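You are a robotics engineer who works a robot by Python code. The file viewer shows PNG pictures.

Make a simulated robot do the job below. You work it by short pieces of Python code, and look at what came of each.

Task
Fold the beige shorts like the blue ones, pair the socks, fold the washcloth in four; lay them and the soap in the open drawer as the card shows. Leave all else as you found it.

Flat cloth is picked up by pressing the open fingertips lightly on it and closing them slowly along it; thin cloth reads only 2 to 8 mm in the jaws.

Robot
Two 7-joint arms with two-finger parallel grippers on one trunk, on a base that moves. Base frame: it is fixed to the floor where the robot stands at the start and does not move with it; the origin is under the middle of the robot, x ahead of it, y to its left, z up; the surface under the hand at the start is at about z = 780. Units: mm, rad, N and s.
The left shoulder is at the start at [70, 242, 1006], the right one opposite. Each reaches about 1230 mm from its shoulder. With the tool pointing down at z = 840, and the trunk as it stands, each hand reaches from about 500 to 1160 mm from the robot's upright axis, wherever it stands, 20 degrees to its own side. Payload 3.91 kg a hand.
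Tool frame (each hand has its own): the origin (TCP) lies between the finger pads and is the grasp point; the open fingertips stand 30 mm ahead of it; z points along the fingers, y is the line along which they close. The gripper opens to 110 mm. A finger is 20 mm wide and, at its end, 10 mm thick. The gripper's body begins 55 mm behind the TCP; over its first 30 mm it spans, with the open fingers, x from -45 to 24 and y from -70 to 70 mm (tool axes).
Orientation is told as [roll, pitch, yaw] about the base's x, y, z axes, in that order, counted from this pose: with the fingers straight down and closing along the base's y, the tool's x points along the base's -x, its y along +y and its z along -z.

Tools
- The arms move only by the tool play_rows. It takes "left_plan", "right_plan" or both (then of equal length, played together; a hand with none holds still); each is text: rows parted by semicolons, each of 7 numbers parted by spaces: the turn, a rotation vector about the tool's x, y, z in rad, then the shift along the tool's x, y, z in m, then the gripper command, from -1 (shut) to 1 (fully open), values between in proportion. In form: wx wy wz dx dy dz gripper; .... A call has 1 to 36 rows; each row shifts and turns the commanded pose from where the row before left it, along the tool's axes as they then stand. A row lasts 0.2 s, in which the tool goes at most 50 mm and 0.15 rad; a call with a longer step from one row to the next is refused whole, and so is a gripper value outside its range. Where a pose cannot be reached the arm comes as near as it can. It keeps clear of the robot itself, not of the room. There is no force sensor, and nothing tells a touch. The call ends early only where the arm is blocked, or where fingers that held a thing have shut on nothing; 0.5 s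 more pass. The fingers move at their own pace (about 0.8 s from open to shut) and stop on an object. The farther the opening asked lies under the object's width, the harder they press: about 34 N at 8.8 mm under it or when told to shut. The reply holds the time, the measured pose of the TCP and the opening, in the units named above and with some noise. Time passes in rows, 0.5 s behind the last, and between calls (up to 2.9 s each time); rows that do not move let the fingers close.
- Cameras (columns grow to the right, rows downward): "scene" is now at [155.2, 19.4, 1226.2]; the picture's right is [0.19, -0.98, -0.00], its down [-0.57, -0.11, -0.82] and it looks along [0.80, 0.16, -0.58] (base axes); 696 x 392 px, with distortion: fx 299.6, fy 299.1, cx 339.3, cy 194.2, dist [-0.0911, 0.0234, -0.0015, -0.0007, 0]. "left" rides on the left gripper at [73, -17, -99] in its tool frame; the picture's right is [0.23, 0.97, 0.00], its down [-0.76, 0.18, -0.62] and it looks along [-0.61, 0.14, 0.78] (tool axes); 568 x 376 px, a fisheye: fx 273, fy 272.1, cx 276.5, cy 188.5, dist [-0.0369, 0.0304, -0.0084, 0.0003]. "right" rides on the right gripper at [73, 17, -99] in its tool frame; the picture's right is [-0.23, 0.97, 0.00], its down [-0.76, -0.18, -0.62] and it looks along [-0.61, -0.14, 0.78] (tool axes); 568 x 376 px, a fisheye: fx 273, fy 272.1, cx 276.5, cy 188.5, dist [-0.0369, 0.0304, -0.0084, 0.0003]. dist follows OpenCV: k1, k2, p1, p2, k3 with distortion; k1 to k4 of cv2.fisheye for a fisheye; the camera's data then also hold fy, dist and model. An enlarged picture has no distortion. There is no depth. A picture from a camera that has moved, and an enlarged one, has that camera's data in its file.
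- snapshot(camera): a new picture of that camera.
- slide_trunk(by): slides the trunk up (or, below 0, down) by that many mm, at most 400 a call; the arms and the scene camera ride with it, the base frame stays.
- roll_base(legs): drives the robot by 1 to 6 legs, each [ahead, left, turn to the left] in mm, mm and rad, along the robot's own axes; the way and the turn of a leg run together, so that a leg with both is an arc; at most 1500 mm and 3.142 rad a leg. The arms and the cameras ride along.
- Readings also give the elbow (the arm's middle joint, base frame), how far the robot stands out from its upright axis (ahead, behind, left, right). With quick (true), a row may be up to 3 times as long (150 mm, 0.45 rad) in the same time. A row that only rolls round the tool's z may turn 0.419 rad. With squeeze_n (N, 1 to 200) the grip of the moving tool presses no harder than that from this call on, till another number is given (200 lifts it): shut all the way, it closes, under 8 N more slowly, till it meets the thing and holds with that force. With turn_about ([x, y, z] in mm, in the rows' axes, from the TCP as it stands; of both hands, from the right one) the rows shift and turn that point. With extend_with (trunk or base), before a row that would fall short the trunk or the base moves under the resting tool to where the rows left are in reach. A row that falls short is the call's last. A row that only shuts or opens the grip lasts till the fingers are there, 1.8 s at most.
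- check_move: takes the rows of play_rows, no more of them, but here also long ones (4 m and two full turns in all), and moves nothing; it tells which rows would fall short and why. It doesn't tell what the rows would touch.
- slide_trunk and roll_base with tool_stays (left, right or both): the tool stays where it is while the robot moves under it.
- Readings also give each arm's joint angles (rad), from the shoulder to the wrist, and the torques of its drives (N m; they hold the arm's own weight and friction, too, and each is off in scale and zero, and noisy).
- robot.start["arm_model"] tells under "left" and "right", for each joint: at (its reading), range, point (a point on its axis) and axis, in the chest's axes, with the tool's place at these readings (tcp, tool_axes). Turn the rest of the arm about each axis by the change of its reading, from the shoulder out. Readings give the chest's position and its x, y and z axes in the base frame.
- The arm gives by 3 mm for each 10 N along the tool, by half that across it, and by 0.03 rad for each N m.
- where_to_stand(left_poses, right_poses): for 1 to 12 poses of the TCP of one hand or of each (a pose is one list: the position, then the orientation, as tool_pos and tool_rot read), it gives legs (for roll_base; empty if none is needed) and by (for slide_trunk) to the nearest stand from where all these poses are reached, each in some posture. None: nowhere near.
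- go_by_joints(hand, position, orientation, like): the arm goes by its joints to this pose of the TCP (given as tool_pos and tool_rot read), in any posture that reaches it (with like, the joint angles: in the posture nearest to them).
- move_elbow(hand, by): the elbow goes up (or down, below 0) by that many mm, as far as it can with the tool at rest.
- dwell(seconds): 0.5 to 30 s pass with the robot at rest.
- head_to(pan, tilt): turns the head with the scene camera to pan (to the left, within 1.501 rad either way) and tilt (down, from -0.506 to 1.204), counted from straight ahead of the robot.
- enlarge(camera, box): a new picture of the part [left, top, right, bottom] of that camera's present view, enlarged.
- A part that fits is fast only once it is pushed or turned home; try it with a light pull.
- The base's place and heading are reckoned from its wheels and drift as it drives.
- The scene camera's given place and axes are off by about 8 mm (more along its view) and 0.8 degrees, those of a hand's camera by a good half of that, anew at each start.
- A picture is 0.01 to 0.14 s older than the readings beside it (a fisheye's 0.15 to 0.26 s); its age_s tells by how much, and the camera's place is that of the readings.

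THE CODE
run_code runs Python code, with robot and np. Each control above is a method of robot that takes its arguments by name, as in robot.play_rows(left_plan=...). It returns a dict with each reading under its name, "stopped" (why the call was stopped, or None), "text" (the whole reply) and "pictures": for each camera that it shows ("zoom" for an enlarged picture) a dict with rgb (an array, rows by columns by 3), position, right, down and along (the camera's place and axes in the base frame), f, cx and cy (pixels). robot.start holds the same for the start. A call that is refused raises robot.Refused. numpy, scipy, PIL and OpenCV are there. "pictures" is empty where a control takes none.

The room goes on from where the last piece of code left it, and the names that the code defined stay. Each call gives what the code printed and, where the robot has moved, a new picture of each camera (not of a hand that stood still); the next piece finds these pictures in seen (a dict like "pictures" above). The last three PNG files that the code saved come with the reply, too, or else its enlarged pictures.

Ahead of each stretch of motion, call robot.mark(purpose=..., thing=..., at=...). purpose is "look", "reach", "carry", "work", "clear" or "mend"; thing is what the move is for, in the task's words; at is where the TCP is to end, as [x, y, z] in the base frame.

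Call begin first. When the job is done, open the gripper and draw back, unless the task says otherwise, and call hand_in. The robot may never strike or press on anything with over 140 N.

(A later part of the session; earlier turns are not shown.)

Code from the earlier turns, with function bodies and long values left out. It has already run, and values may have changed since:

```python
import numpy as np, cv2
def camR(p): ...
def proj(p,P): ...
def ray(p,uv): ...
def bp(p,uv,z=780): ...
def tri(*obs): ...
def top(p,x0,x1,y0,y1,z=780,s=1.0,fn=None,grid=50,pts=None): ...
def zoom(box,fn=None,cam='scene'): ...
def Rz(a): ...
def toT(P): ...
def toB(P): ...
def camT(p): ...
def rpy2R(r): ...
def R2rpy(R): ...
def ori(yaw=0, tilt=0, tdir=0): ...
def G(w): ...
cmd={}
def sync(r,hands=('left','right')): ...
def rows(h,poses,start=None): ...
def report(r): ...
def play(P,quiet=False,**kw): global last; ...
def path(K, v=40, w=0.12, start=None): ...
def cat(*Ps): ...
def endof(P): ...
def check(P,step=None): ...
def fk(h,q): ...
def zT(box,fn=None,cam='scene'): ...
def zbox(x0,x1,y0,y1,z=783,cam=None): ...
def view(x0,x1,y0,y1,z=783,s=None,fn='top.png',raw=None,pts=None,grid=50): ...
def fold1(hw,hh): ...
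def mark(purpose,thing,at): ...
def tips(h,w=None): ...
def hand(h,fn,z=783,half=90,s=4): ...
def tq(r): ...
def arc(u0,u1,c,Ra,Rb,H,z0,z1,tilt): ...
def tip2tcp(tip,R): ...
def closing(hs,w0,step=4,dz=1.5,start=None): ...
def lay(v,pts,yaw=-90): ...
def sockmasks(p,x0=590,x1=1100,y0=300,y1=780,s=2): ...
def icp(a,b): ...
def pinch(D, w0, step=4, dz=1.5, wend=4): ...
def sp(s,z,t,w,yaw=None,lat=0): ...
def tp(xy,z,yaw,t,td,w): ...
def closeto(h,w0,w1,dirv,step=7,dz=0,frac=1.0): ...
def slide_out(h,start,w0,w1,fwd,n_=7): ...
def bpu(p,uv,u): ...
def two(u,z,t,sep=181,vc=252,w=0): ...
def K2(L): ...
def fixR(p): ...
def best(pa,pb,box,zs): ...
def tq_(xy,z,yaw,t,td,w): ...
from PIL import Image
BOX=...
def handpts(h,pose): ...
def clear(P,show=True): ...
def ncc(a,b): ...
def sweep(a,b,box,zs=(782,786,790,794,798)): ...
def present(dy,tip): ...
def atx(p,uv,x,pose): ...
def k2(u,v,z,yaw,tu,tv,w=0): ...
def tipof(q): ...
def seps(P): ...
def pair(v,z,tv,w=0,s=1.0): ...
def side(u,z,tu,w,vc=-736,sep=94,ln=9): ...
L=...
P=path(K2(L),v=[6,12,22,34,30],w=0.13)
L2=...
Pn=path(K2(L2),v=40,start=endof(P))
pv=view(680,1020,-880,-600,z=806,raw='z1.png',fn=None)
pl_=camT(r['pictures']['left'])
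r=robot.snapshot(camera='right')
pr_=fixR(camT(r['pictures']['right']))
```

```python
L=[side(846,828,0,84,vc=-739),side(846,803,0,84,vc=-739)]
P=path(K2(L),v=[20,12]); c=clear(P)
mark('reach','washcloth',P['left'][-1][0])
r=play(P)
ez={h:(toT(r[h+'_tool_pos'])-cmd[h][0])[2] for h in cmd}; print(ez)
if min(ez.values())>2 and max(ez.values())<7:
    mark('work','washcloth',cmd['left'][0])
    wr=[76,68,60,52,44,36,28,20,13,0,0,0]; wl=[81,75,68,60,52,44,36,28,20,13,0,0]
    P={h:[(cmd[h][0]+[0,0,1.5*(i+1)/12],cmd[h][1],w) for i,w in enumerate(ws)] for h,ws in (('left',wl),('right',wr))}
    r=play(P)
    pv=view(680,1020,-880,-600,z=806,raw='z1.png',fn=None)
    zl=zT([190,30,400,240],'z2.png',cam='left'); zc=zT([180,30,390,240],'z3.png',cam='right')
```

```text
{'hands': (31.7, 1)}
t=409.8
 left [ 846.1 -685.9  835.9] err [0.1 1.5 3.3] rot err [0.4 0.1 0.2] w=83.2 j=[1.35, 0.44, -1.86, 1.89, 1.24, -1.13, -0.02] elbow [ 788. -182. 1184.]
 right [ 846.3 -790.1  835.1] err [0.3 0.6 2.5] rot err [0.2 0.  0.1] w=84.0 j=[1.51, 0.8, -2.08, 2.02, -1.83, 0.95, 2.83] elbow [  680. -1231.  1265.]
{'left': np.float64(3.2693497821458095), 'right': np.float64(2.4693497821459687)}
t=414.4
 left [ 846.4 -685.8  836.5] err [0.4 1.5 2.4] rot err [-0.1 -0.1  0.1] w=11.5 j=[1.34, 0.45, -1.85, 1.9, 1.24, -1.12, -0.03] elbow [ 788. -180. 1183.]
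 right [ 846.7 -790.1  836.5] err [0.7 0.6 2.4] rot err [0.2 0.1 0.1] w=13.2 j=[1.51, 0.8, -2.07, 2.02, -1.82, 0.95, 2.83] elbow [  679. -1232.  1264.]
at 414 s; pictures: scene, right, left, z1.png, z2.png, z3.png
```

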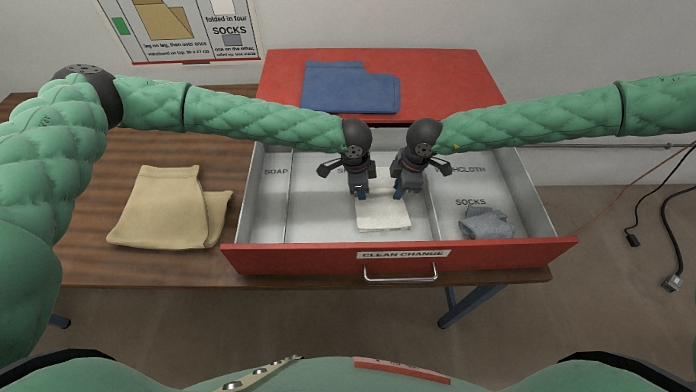

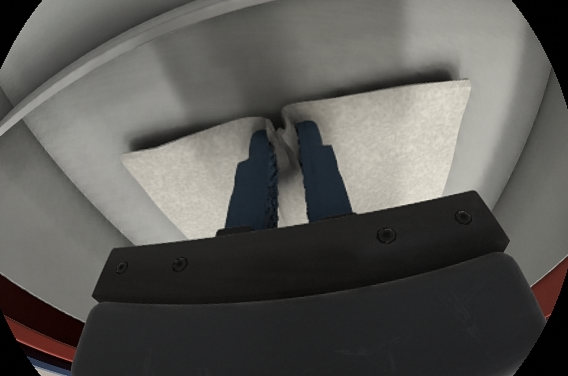

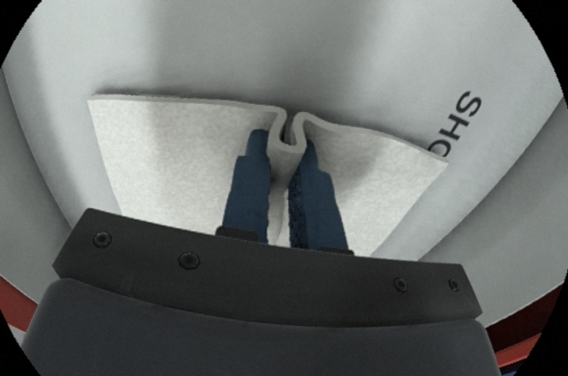

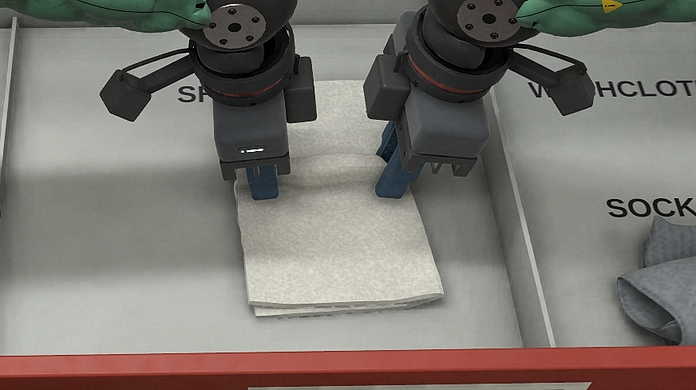

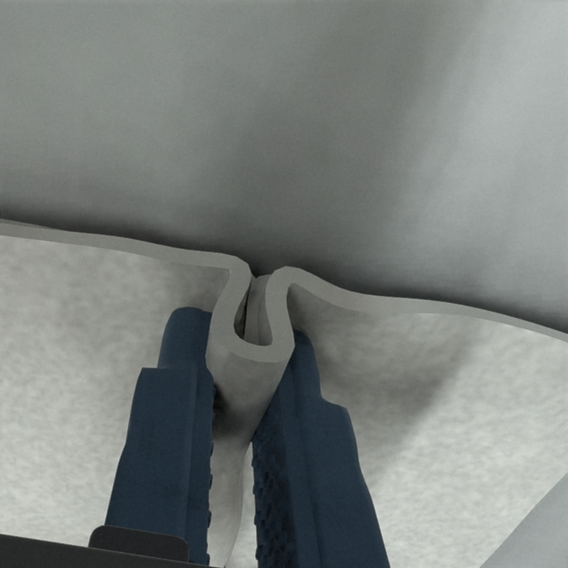

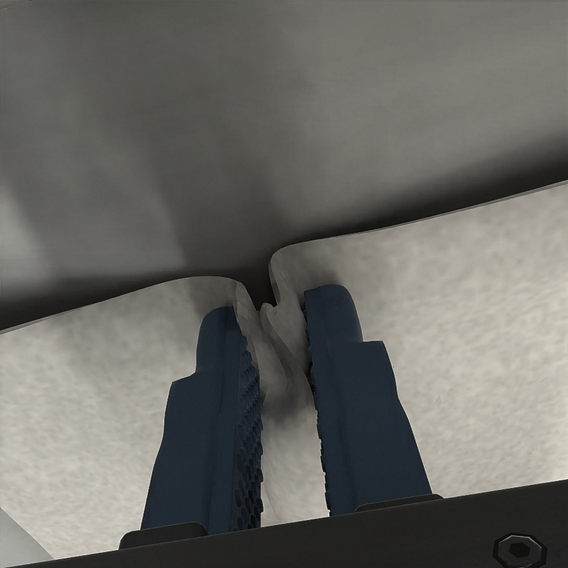

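```python
L=[side(847,890,0,0,vc=-741),side(865,980,4,0,vc=-790),side(930,985,18,0,vc=-930),side(972,935,30,0,vc=-988)]
P=path(K2(L),v=[24,32,36,26]); c=clear(P); r=check(P)
if 'every row' in r['text'] and min(v[0] for v in c.values())>8:
    mark('carry','washcloth',P['left'][-1][0])
    r=play(P)
    za=zT([410,100,530,200],'z1.png')
    zl=zT([170,0,410,240],'z2.png',cam='left'); zc=fixR(zT([160,0,400,240],'z3.png',cam='right'))
```

```text
{'hands': (24.9, 15)}
every row is in reach
t=418.0
 left [ 957.1 -935.1  960.1] err [ 0.   1.4 -0.5] rot err [ 0.3 -0.2  0.2] w=11.0 j=[1.51, -0.0, -1.84, 1.58, 0.92, -1.22, 0.23] elbow [ 835. -419. 1265.]
 right [  957.3 -1038.8   959.8] err [ 0.2  0.7 -0.8] rot err [-0.   0.4  0.3] w=11.5 j=[1.62, 1.23, -1.99, 2.0, -2.07, 0.76, 2.54] elbow [  492. -1361.  1306.]
at 419 s; pictures: scene, right, left, z1.png, z2.png, z3.png
```

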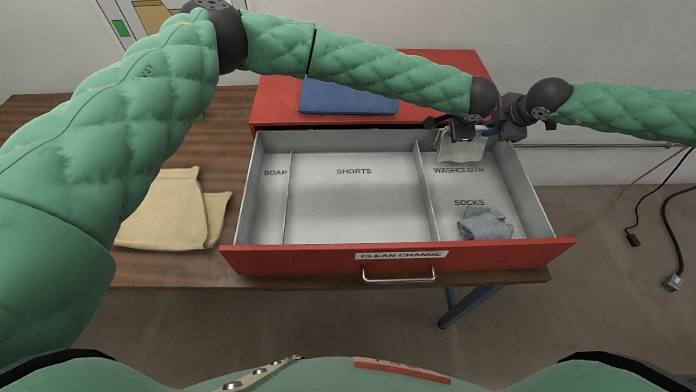

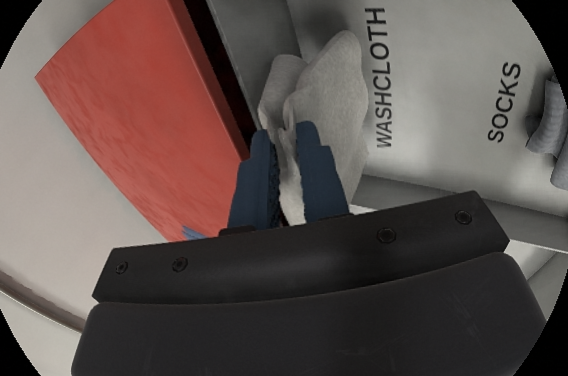

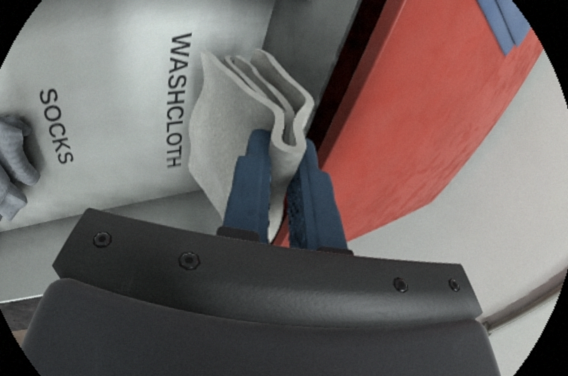

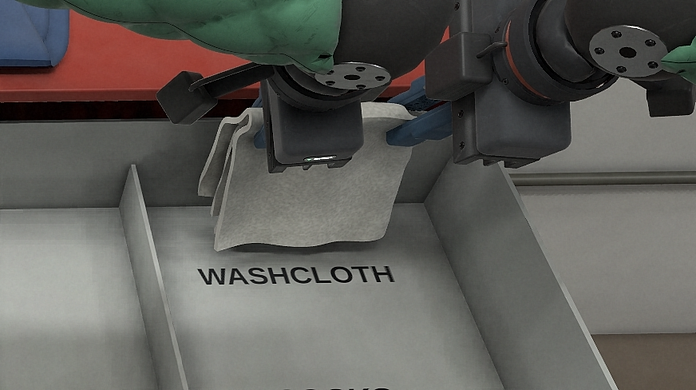

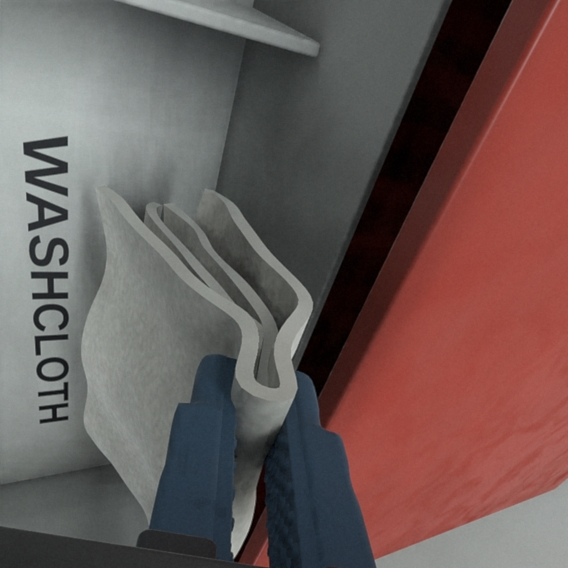

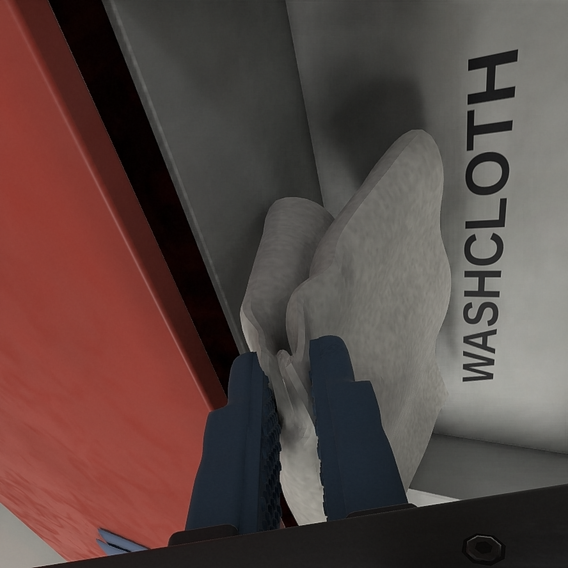

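```python
for n,o in (('near outer L',((za,(216,250)),(zl,(100,188)))),('far outer L',((za,(200,194)),(zl,(208,190)))),('inner L',((za,(212,212)),(zl,(152,204)))),('near R',((za,(386,238)),(zc,(420,131))))):
    q,e=tri(*o); print(n,q.round(1),e)
for n,p_,uv in (('nearL',zl,(100,188)),('in1',zl,(150,204)),('in2',zl,(168,204)),('farL',zl,(208,190)),('nearR',zc,(420,131)),('farR',zc,(295,198))):
    print(n,[bp(p_,np.array([uv],float),z)[0].round().tolist() for z in (820,835,850)])
print(tipof(cmd['left']),tipof(cmd['right']))
```

```text
near outer L [ 967.6 -938.7  798.5] [array([-0.6,  0. ]), array([-0.1,  1.4])]
far outer L [1006.1 -925.8  824.8] [array([-1.4,  0. ]), array([-0.7,  3. ])]
inner L [ 977.5 -928.6  834. ] [array([ 0. , -0.1]), array([-0. ,  0.2])]
near R [  960.4 -1065.8   824. ] [array([-2.7, -4.6]), array([10.5, -9.3])]
nearL [[961.0, -930.0, 820.0], [956.0, -924.0, 835.0], [951.0, -918.0, 850.0]]
in1 [[983.0, -934.0, 820.0], [976.0, -928.0, 835.0], [970.0, -922.0, 850.0]]
in2 [[991.0, -934.0, 820.0], [984.0, -928.0, 835.0], [977.0, -921.0, 850.0]]
farL [[1009.0, -926.0, 820.0], [1001.0, -921.0, 835.0], [992.0, -915.0, 850.0]]
nearR [[966.0, -1062.0, 820.0], [961.0, -1067.0, 835.0], [956.0, -1071.0, 850.0]]
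farR [[1025.0, -1042.0, 820.0], [1016.0, -1048.0, 835.0], [1007.0, -1055.0, 850.0]]
[ 972. -941.  935.] [  972. -1035.   935.]
at 419 s; pictures: none, as the robot has not moved
```

```python
def atv(p,uv,v):
    o=np.array(p['position']); d=ray(p,np.array([uv],float))[0]; return o+d*(v-o[1])/d[1]
print(zl['position'],za['position'])
for v in (-916,-922,-928):
    print(v,'near',[atv(zl,uv,v)[[0,2]].round().tolist() for uv in ((262,392),(240,365),(247,332),(228,305),(190,283),(150,235),(103,188))])
    print(v,'far',[atv(zl,uv,v)[[0,2]].round().tolist() for uv in ((288,380),(283,345),(305,303),(280,265),(240,215),(208,190))])
print('scene near edge',[atv(za,uv,-922)[[0,2]].round().tolist() for uv in ((248,118),(236,135),(228,180),(216,250))])
print('scene bottom edge', [bp(za,np.array([uv],float),828)[0].round().tolist() for uv in ((216,250),(250,243),(295,247),(340,243),(386,238))])
```

```text
[ 895.3 -849.4 1025.4] [ 365.2 -625.4 1500. ]
-916 near [[956.0, 959.0], [955.0, 949.0], [963.0, 937.0], [964.0, 925.0], [957.0, 913.0], [956.0, 886.0], [951.0, 855.0]]
-916 far [[965.0, 957.0], [971.0, 943.0], [991.0, 925.0], [995.0, 903.0], [998.0, 868.0], [994.0, 848.0]]
-922 near [[961.0, 953.0], [960.0, 943.0], [970.0, 929.0], [970.0, 916.0], [963.0, 903.0], [961.0, 874.0], [956.0, 840.0]]
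-922 far [[971.0, 950.0], [978.0, 936.0], [999.0, 916.0], [1003.0, 892.0], [1007.0, 853.0], [1002.0, 832.0]]
-928 near [[966.0, 947.0], [966.0, 936.0], [976.0, 921.0], [976.0, 906.0], [969.0, 893.0], [966.0, 861.0], [961.0, 824.0]]
-928 far [[977.0, 944.0], [985.0, 929.0], [1008.0, 907.0], [1012.0, 881.0], [1016.0, 839.0], [1011.0, 816.0]]
scene near edge [[964.0, 946.0], [973.0, 922.0], [958.0, 890.0], [934.0, 837.0]]
scene bottom edge [[942.0, -926.0, 828.0], [949.0, -955.0, 828.0], [944.0, -989.0, 828.0], [948.0, -1026.0, 828.0], [952.0, -1064.0, 828.0]]
at 419 s; pictures: none, as the robot has not moved
```

```python
L=[side(972,913,36,0,vc=-990),side(938,902,38,0,vc=-990),side(898,893,36,0,vc=-990)]
P=path(K2(L),v=[16,16,16]); c=clear(P); r=check(P)
if 'every row' in r['text'] and min(v[0] for v in c.values())>8:
    mark('carry','washcloth',P['left'][-1][0])
    r=play(P)
    za=zT([410,110,530,215],'z1.png')
    zl=zT([170,0,430,240],'z2.png',cam='left'); zc=fixR(zT([140,0,400,240],'z3.png',cam='right'))
```

```text
{'hands': (22.8, 4)}
every row is in reach
t=421.7
 left [ 881.1 -937.5  915.9] err [ 0.7  1.1 -1. ] rot err [-0. -0.  0.] w=10.8 j=[1.47, -0.03, -1.92, 1.7, 0.73, -1.3, 0.44] elbow [ 831. -437. 1239.]
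 right [  880.3 -1041.6   915.8] err [-0.1 -0.2 -1.1] rot err [0.5 0.2 0.2] w=11.2 j=[1.54, 1.34, -2.04, 2.14, -2.44, 0.68, 2.77] elbow [  433. -1381.  1283.]
at 422 s; pictures: scene, right, left, z1.png, z2.png, z3.png
```

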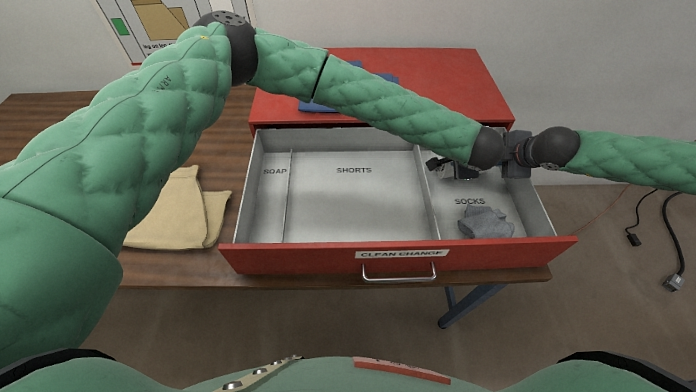

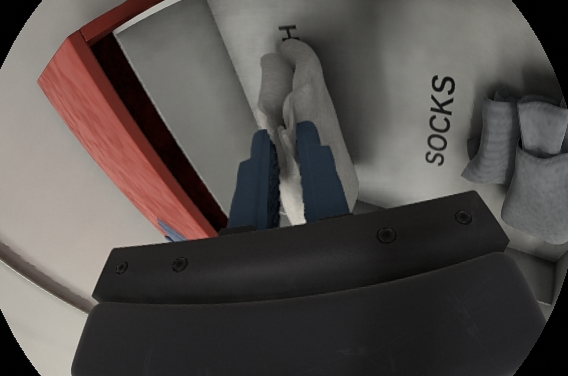

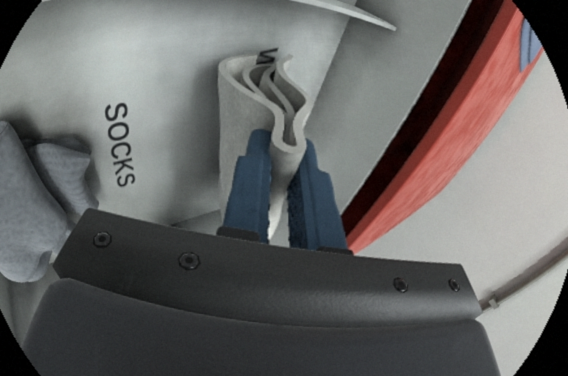

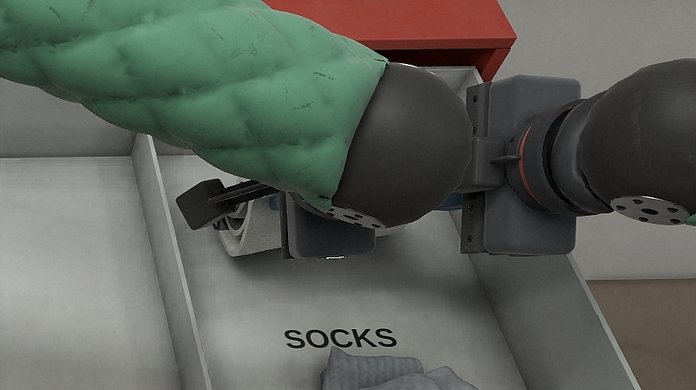

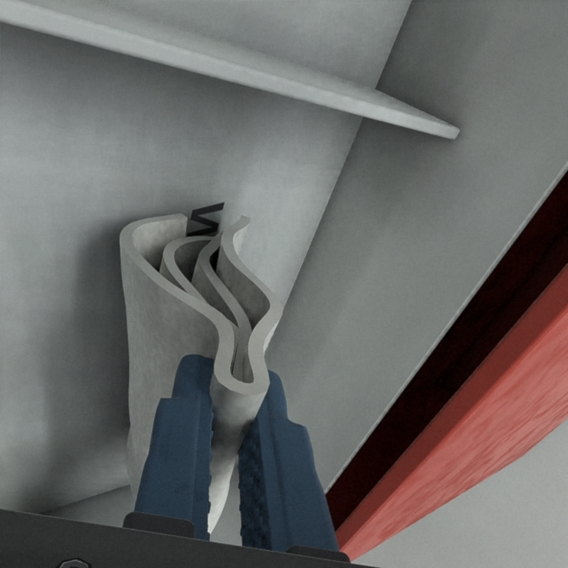

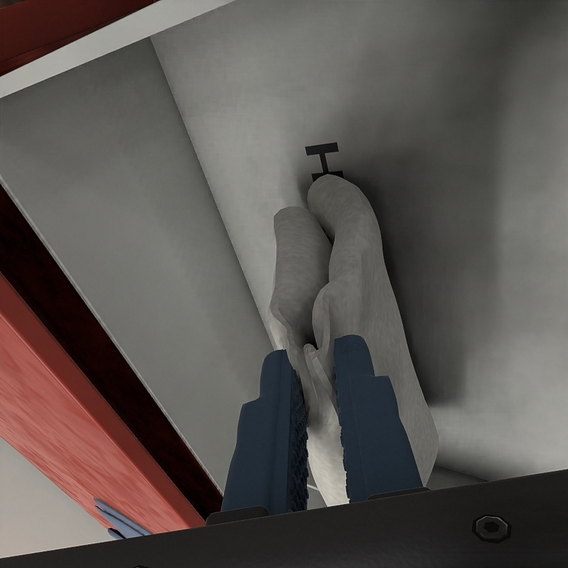

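```python
BOX['socks']=(680,782,-1090,-938,797,848); BOX['cuff']=(780,812,-1080,-960,797,822)
L=[side(868,863,30,0,vc=-990),side(848,828,24,0,vc=-990)]
P=path(K2(L),v=[16,14]); c=clear(P); r=check(P)
if 'every row' in r['text'] and min(v[0] for v in c.values())>8:
    mark('carry','washcloth',P['left'][-1][0])
    r=play(P)
    zl=zT([200,0,460,240],'z2.png',cam='left'); zc=fixR(zT([110,0,370,240],'z3.png',cam='right'))
    Image.fromarray(np.hstack([top(q,780,1030,-1110,-870,z=808,s=2.8) for q in (zl,zc)])).save('top2.png')
```

```text
{('left', 'socks'): (28.9, 6), ('left', 'cuff'): (26.6, 6), ('right', 'rwall'): (10.1, 6), ('right', 'socks'): (24.6, 6), ('right', 'cuff'): (22.0, 6), 'hands': (23.8, 0)}
every row is in reach
t=423.7
 left [ 836.6 -937.4  853.7] err [ 0.8  1.1 -1.3] rot err [ 0.1 -0.2  0.3] w=10.8 j=[1.38, -0.03, -1.92, 1.68, 0.85, -1.24, 0.39] elbow [ 823. -435. 1191.]
 right [  836.6 -1041.1   854.2] err [ 0.8  0.5 -0.8] rot err [ 0.5 -0.2 -0.2] w=11.2 j=[1.52, 1.32, -2.11, 2.12, -2.27, 0.71, 2.67] elbow [  444. -1377.  1278.]
at 424 s; pictures: scene, right, left, z2.png, z3.png, top2.png
```

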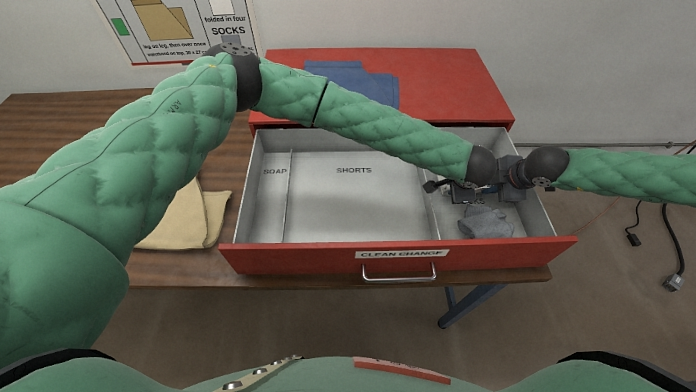

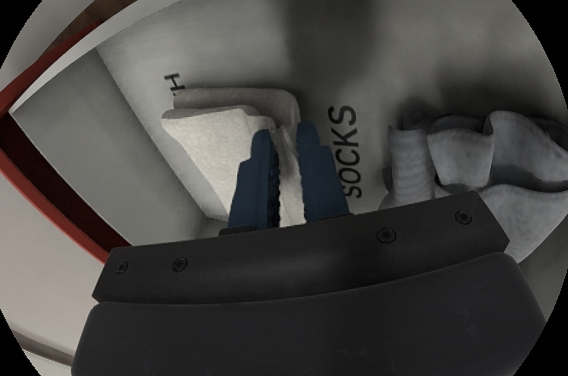

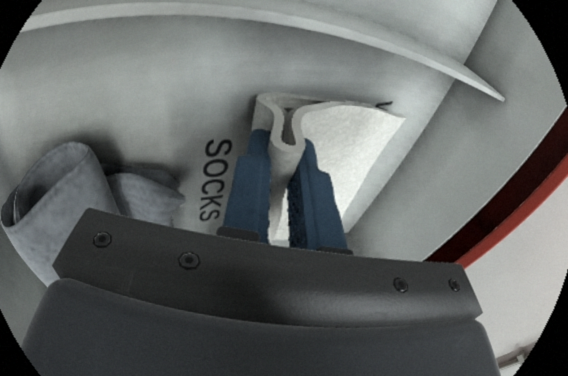

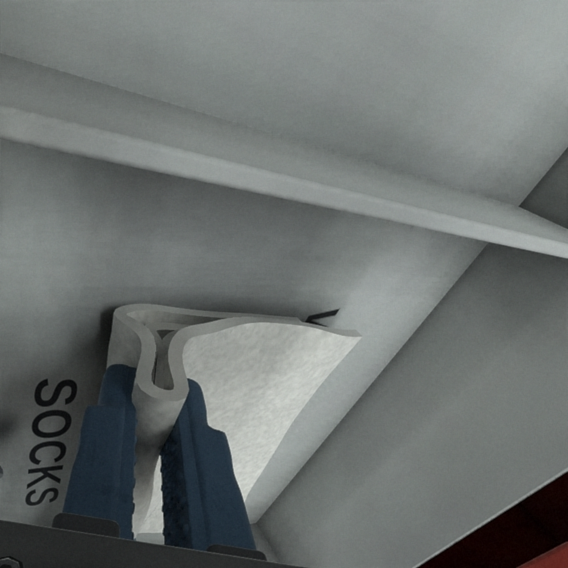

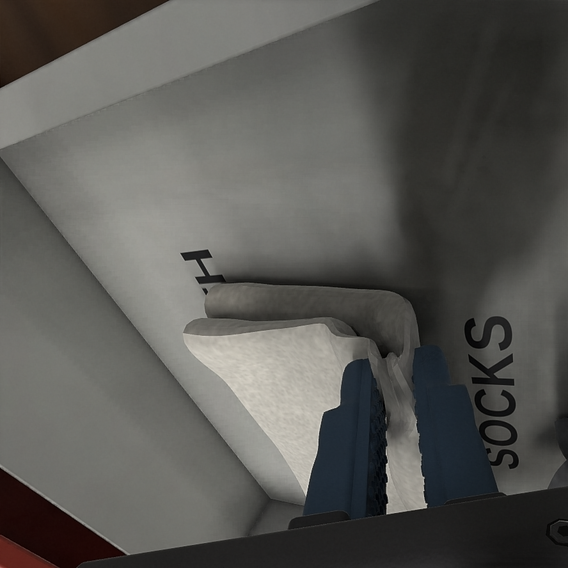

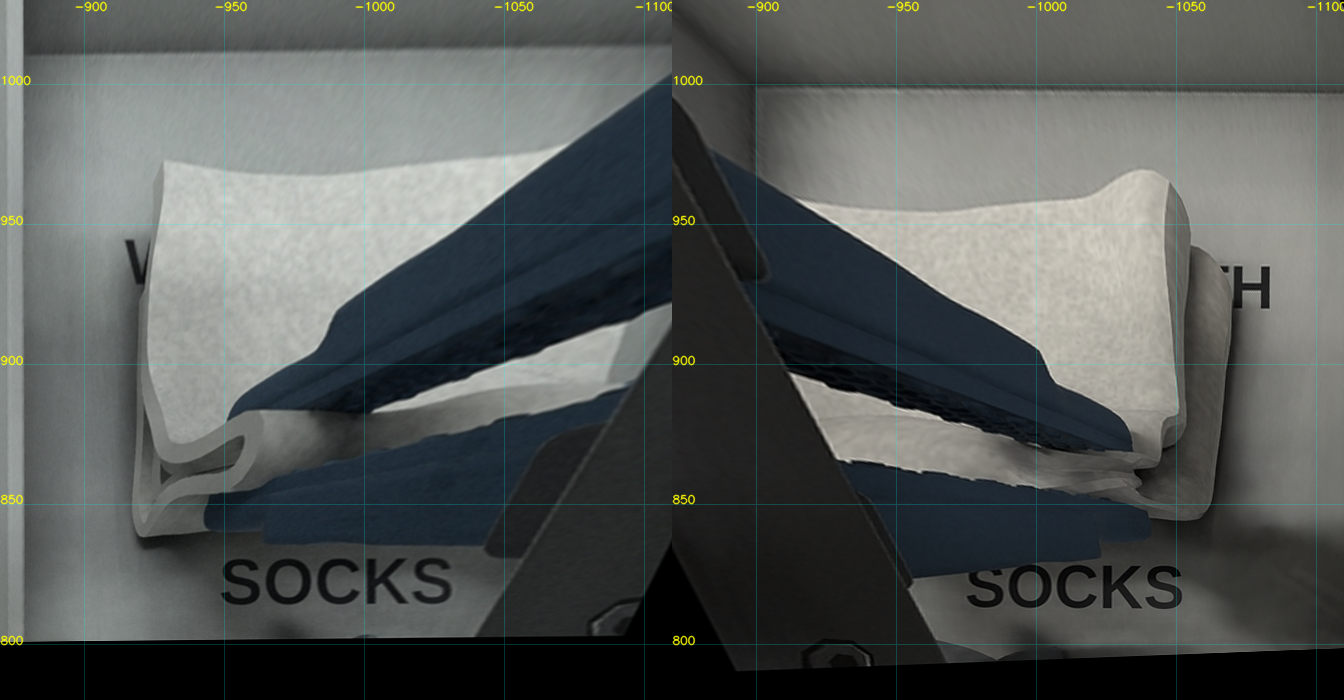

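```python
def side2(u,z,tu,w,vc=-990,sep=94,l1=14,l2=4): return k2(u,vc+sep/2,z,-90,tu,-l1,w),k2(u,vc-sep/2,z,-270,tu,l2,w)
L=[side2(842,816,25,0),side2(882,816,28,0)]
P=path(K2(L),v=[7,10]); c=clear(P); r=check(P)
if 'every row' in r['text'] and min(v[0] for v in c.values())>4:
    mark('carry','washcloth',P['left'][-1][0])
    r=play(P)
    zl=zT([200,0,460,240],'z2.png',cam='left'); zc=fixR(zT([110,0,370,240],'z3.png',cam='right'))
    Image.fromarray(np.hstack([top(q,780,1030,-1110,-870,z=808,s=2.8) for q in (zl,zc)])).save('top2.png')
```

```text
{('left', 'div'): (31.5, 7), ('left', 'socks'): (13.2, 7), ('left', 'cuff'): (16.5, 2), ('right', 'rwall'): (0.8, 7), ('right', 'socks'): (8.4, 7), ('right', 'cuff'): (8.9, 2), 'hands': (26.3, 7)}
every row is in reach
at 424 s; pictures: scene
```

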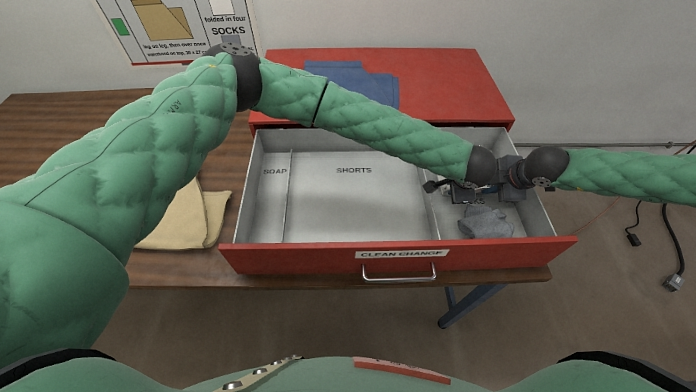

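```python
L=[side2(842,817,23,0,vc=-989,l1=16,l2=1),side2(882,817,23,0,vc=-988,l1=16,l2=1)]
P=path(K2(L),v=[7,10]); c=clear(P); r=check(P)
if 'every row' in r['text'] and min(v[0] for v in c.values())>4:
    mark('carry','washcloth',P['left'][-1][0])
    r=play(P)
    zl=zT([200,0,460,240],'z2.png',cam='left'); zc=fixR(zT([110,0,370,240],'z3.png',cam='right'))
    Image.fromarray(np.hstack([top(q,780,1030,-1110,-870,z=808,s=2.8) for q in (zl,zc)])).save('top2.png')
```

```text
{('left', 'div'): (28.3, 7), ('left', 'socks'): (22.9, 2), ('left', 'cuff'): (19.4, 2), ('right', 'rwall'): (6.6, 1), ('right', 'socks'): (19.5, 6), ('right', 'cuff'): (11.5, 2), 'hands': (26.2, 0)}
every row is in reach
t=425.8
 left [ 871.6 -931.9  843. ] err [ 1.1  1.  -0.5] rot err [ 0.3 -0.  -0. ] w=11.0 j=[1.36, 0.03, -1.9, 1.65, 0.81, -1.08, 0.35] elbow [ 823. -404. 1180.]
 right [  870.8 -1034.6   844.6] err [ 0.5  0.9 -0. ] rot err [ 0.4 -0.3  0.2] w=11.5 j=[1.44, 1.23, -2.01, 2.06, -2.32, 0.87, 2.71] elbow [  489. -1360.  1262.]
at 426 s; pictures: scene, right, left, z2.png, z3.png, top2.png
```

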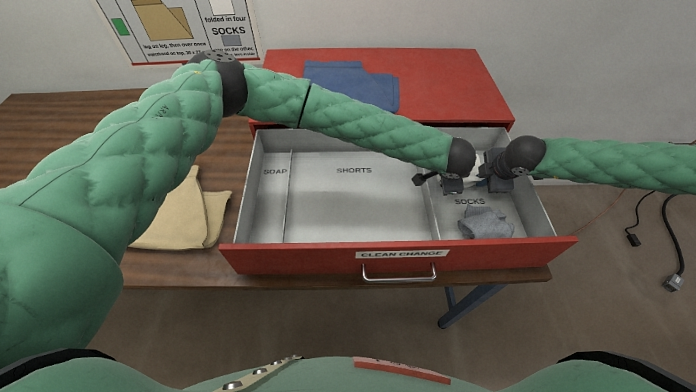

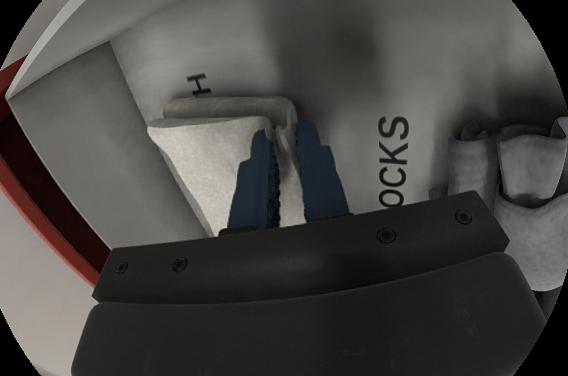

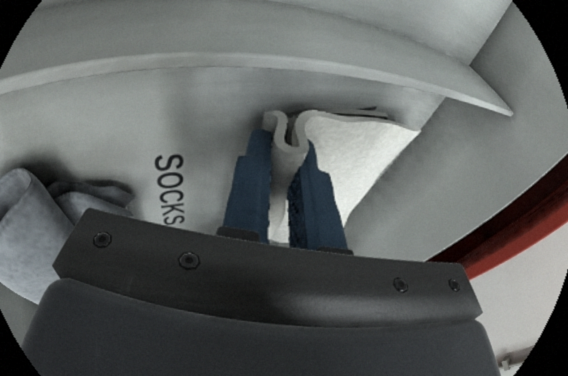

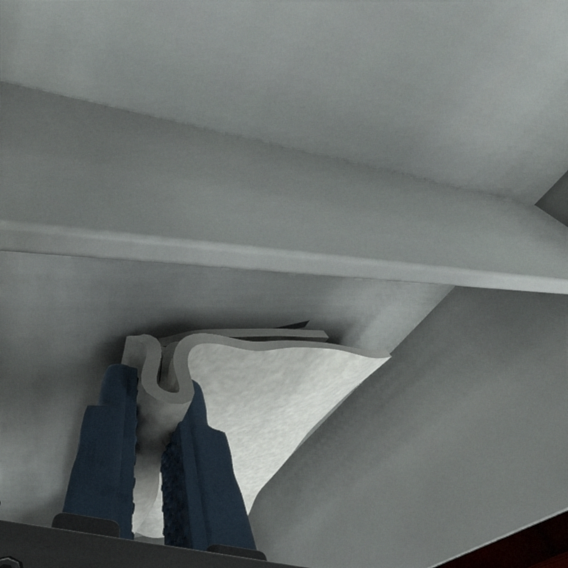

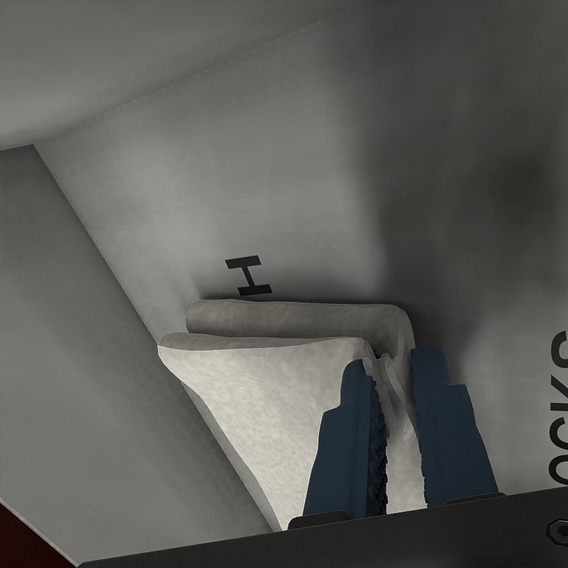

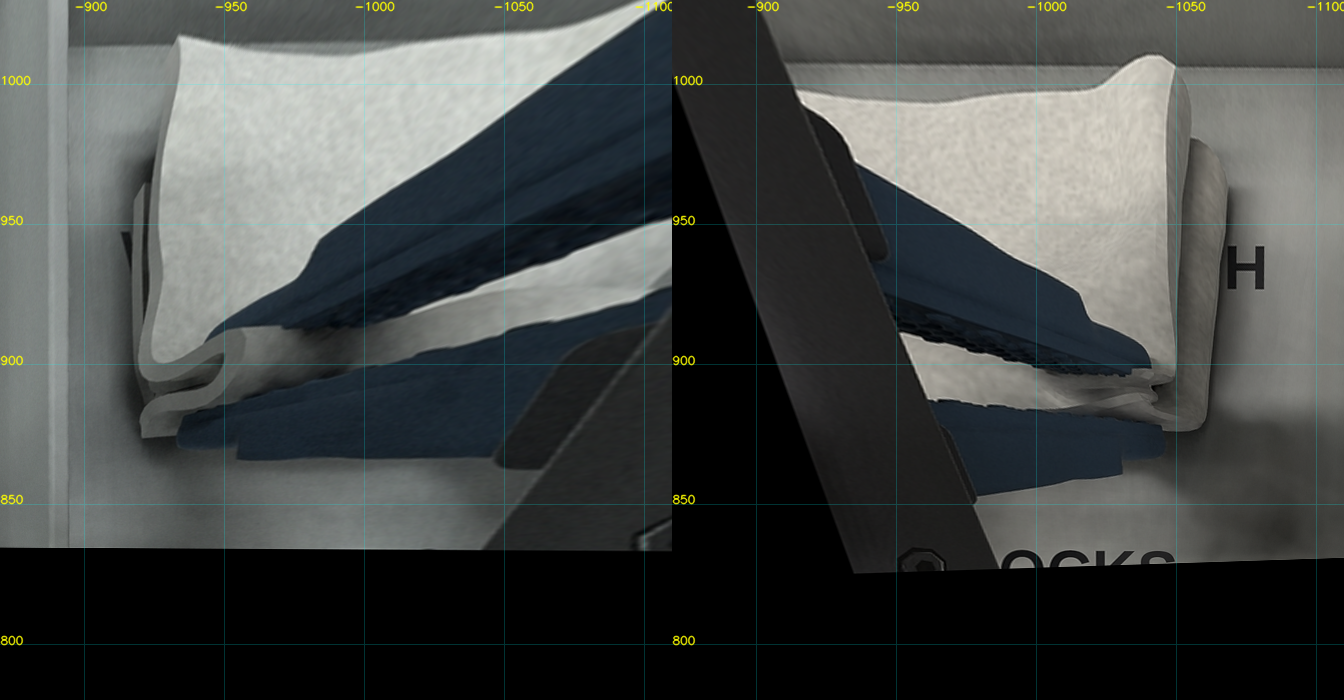

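```python
kw=dict(vc=-988,l1=16,l2=1)
L=[side2(873,821,23,30,**kw),side2(862,830,23,48,**kw),side2(848,865,20,60,**kw),
   (k2(835,-895,950,-90,8,-10,70),k2(835,-1030,950,-270,8,2,70))]
P=path(K2(L),v=[6,8,18,30]); c=clear(P); r=check(P)
if 'every row' in r['text'] and min(v[0] for v in c.values())>4:
    mark('clear','washcloth',P['left'][-1][0])
    r=play(P)
    zl=zT([170,20,470,250],'z2.png',cam='left'); zc=fixR(zT([110,20,410,250],'z3.png',cam='right'))
    Image.fromarray(np.hstack([top(q,780,1030,-1110,-870,z=812,s=2.8) for q in (zl,zc)])).save('top2.png')
```

```text
{('left', 'div'): (28.8, 0), ('left', 'socks'): (21.3, 4), ('left', 'cuff'): (15.9, 4), ('right', 'rwall'): (10.3, 0), ('right', 'socks'): (20.9, 0), ('right', 'cuff'): (11.9, 4), 'hands': (27.0, 0)}
every row is in reach
t=428.5
 left [ 831.2 -889.2  978.9] err [ 0.4  0.6 -0.4] rot err [0.2 0.3 0.2] w=70.8 j=[1.49, 0.11, -1.75, 1.8, 1.27, -1.26, 0.2] elbow [ 836. -360. 1258.]
 right [  830.9 -1031.6   978.6] err [ 0.1 -0.5 -1.1] rot err [ 0.4 -0.  -0. ] w=70.2 j=[1.64, 1.31, -1.93, 2.17, -1.82, 1.19, 2.46] elbow [  453. -1375.  1306.]
at 428 s; pictures: scene, right, left, z2.png, z3.png, top2.png
```

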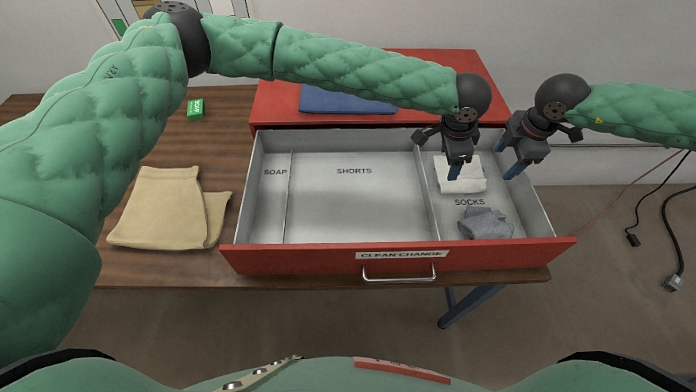

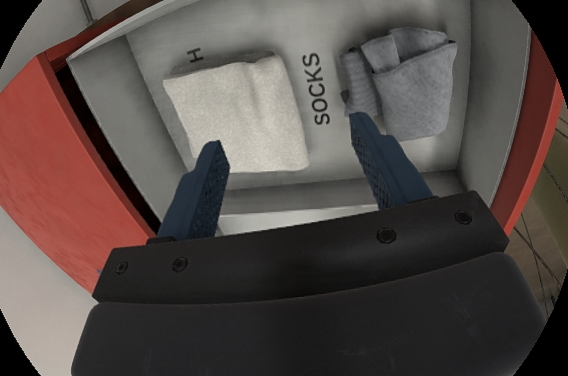

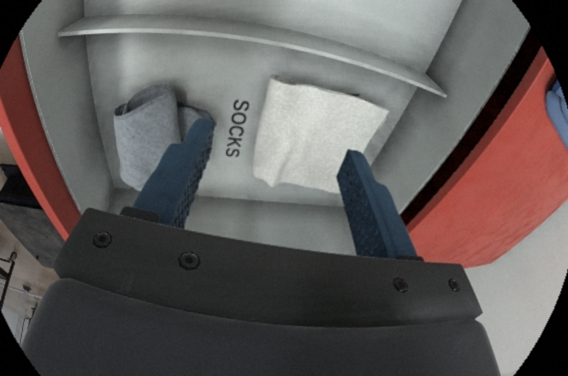

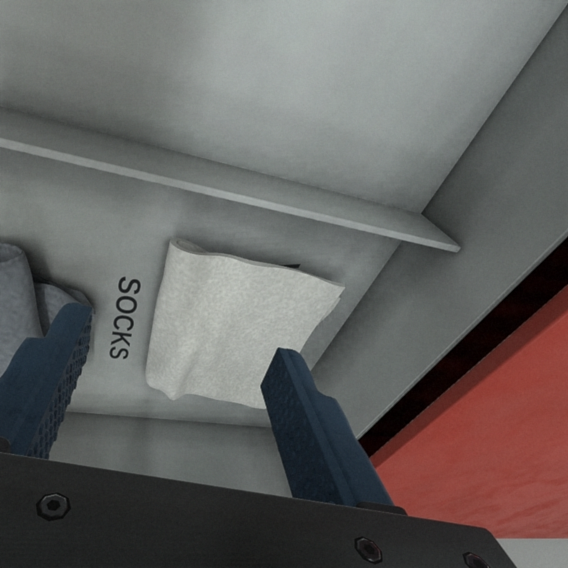

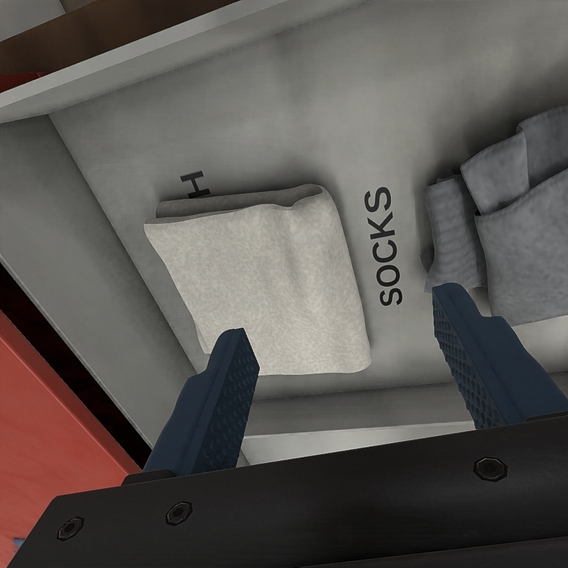

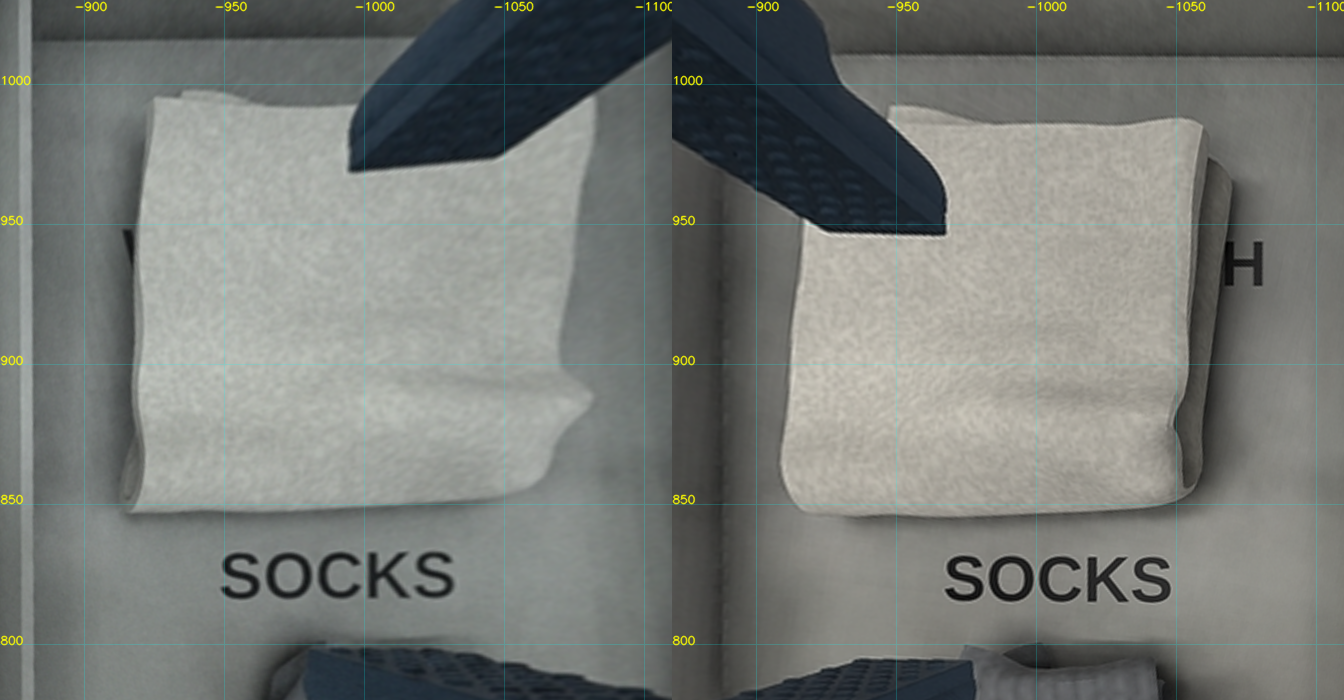

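```python
ps_=view(640,1030,-370,50,z=788,raw='z1.png')
pb=zT([285,50,415,125],'z2.png')
print(ps_['position'])
```

```text
[ 364.2 -624.8 1497.9]
at 428 s; pictures: z1.png, top.png, z2.png
```

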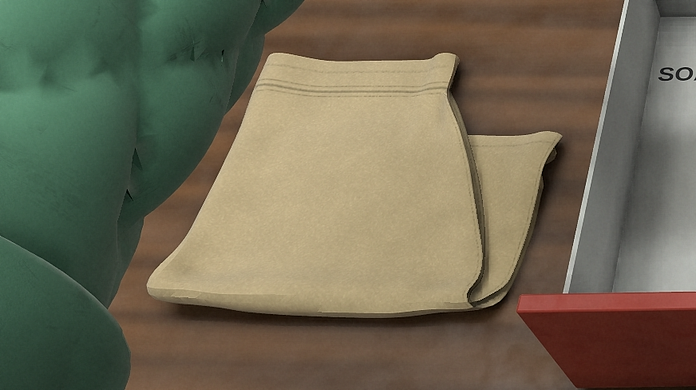

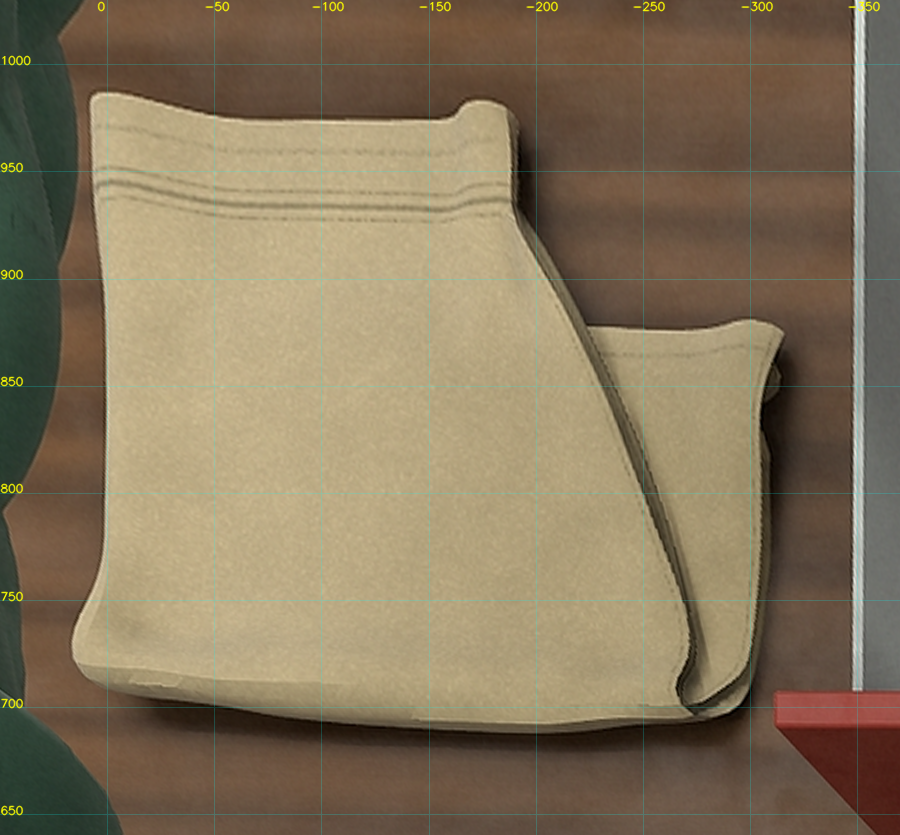

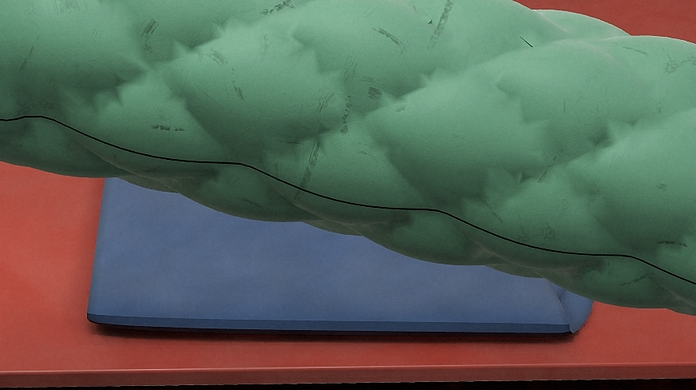

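```python
KL=[k2(800,-620,985,-90,4,-4,68),k2(745,-300,975,-90,6,0,66),k2(722,-90,930,-90,9,0,66),k2(716,-38,850,-90,10,0,66)]
KR=[k2(810,-835,985,-215,6,2,68),k2(755,-520,985,-145,7,0,66),k2(718,-305,935,-100,9,0,66),k2(710,-240,850,-90,10,0,66)]
P=path({'left':KL,'right':KR},v=[46,48,44,28],w=0.14); c=clear(P); r=check(P); print(len(P['left']))
if 'every row' in r['text'] and min(v[0] for v in c.values())>8:
    mark('reach','beige shorts',P['left'][-1][0])
    r=play(P)
    zl=zT([120,0,450,250],'z2.png',cam='left'); zc=fixR(zT([120,0,450,250],'z3.png',cam='right'))
    Image.fromarray(np.hstack([top(zl,640,820,-120,60,z=790,s=3.5),top(zc,640,820,-320,-140,z=790,s=3.5)])).save('top2.png')
```

```text
{'hands': (63.0, 0)}
every row is in reach
27
t=434.9
 left [709.4 -36.6 879.5] err [-1.4  1.4 -0. ] rot err [-0.1  0.3  0.2] w=67.8 j=[1.54, 1.7, -2.06, 2.18, 1.14, -1.0, -0.95] elbow [ 271.  168. 1290.]
 right [ 704.1 -239.3  880.3] err [-0.7  0.7  0.8] rot err [ 0.2  0.1 -0.1] w=67.2 j=[1.53, -0.28, -1.99, 1.67, -1.83, 1.24, 0.45] elbow [ 801. -687. 1270.]
at 435 s; pictures: scene, right, left, z2.png, z3.png, top2.png
```

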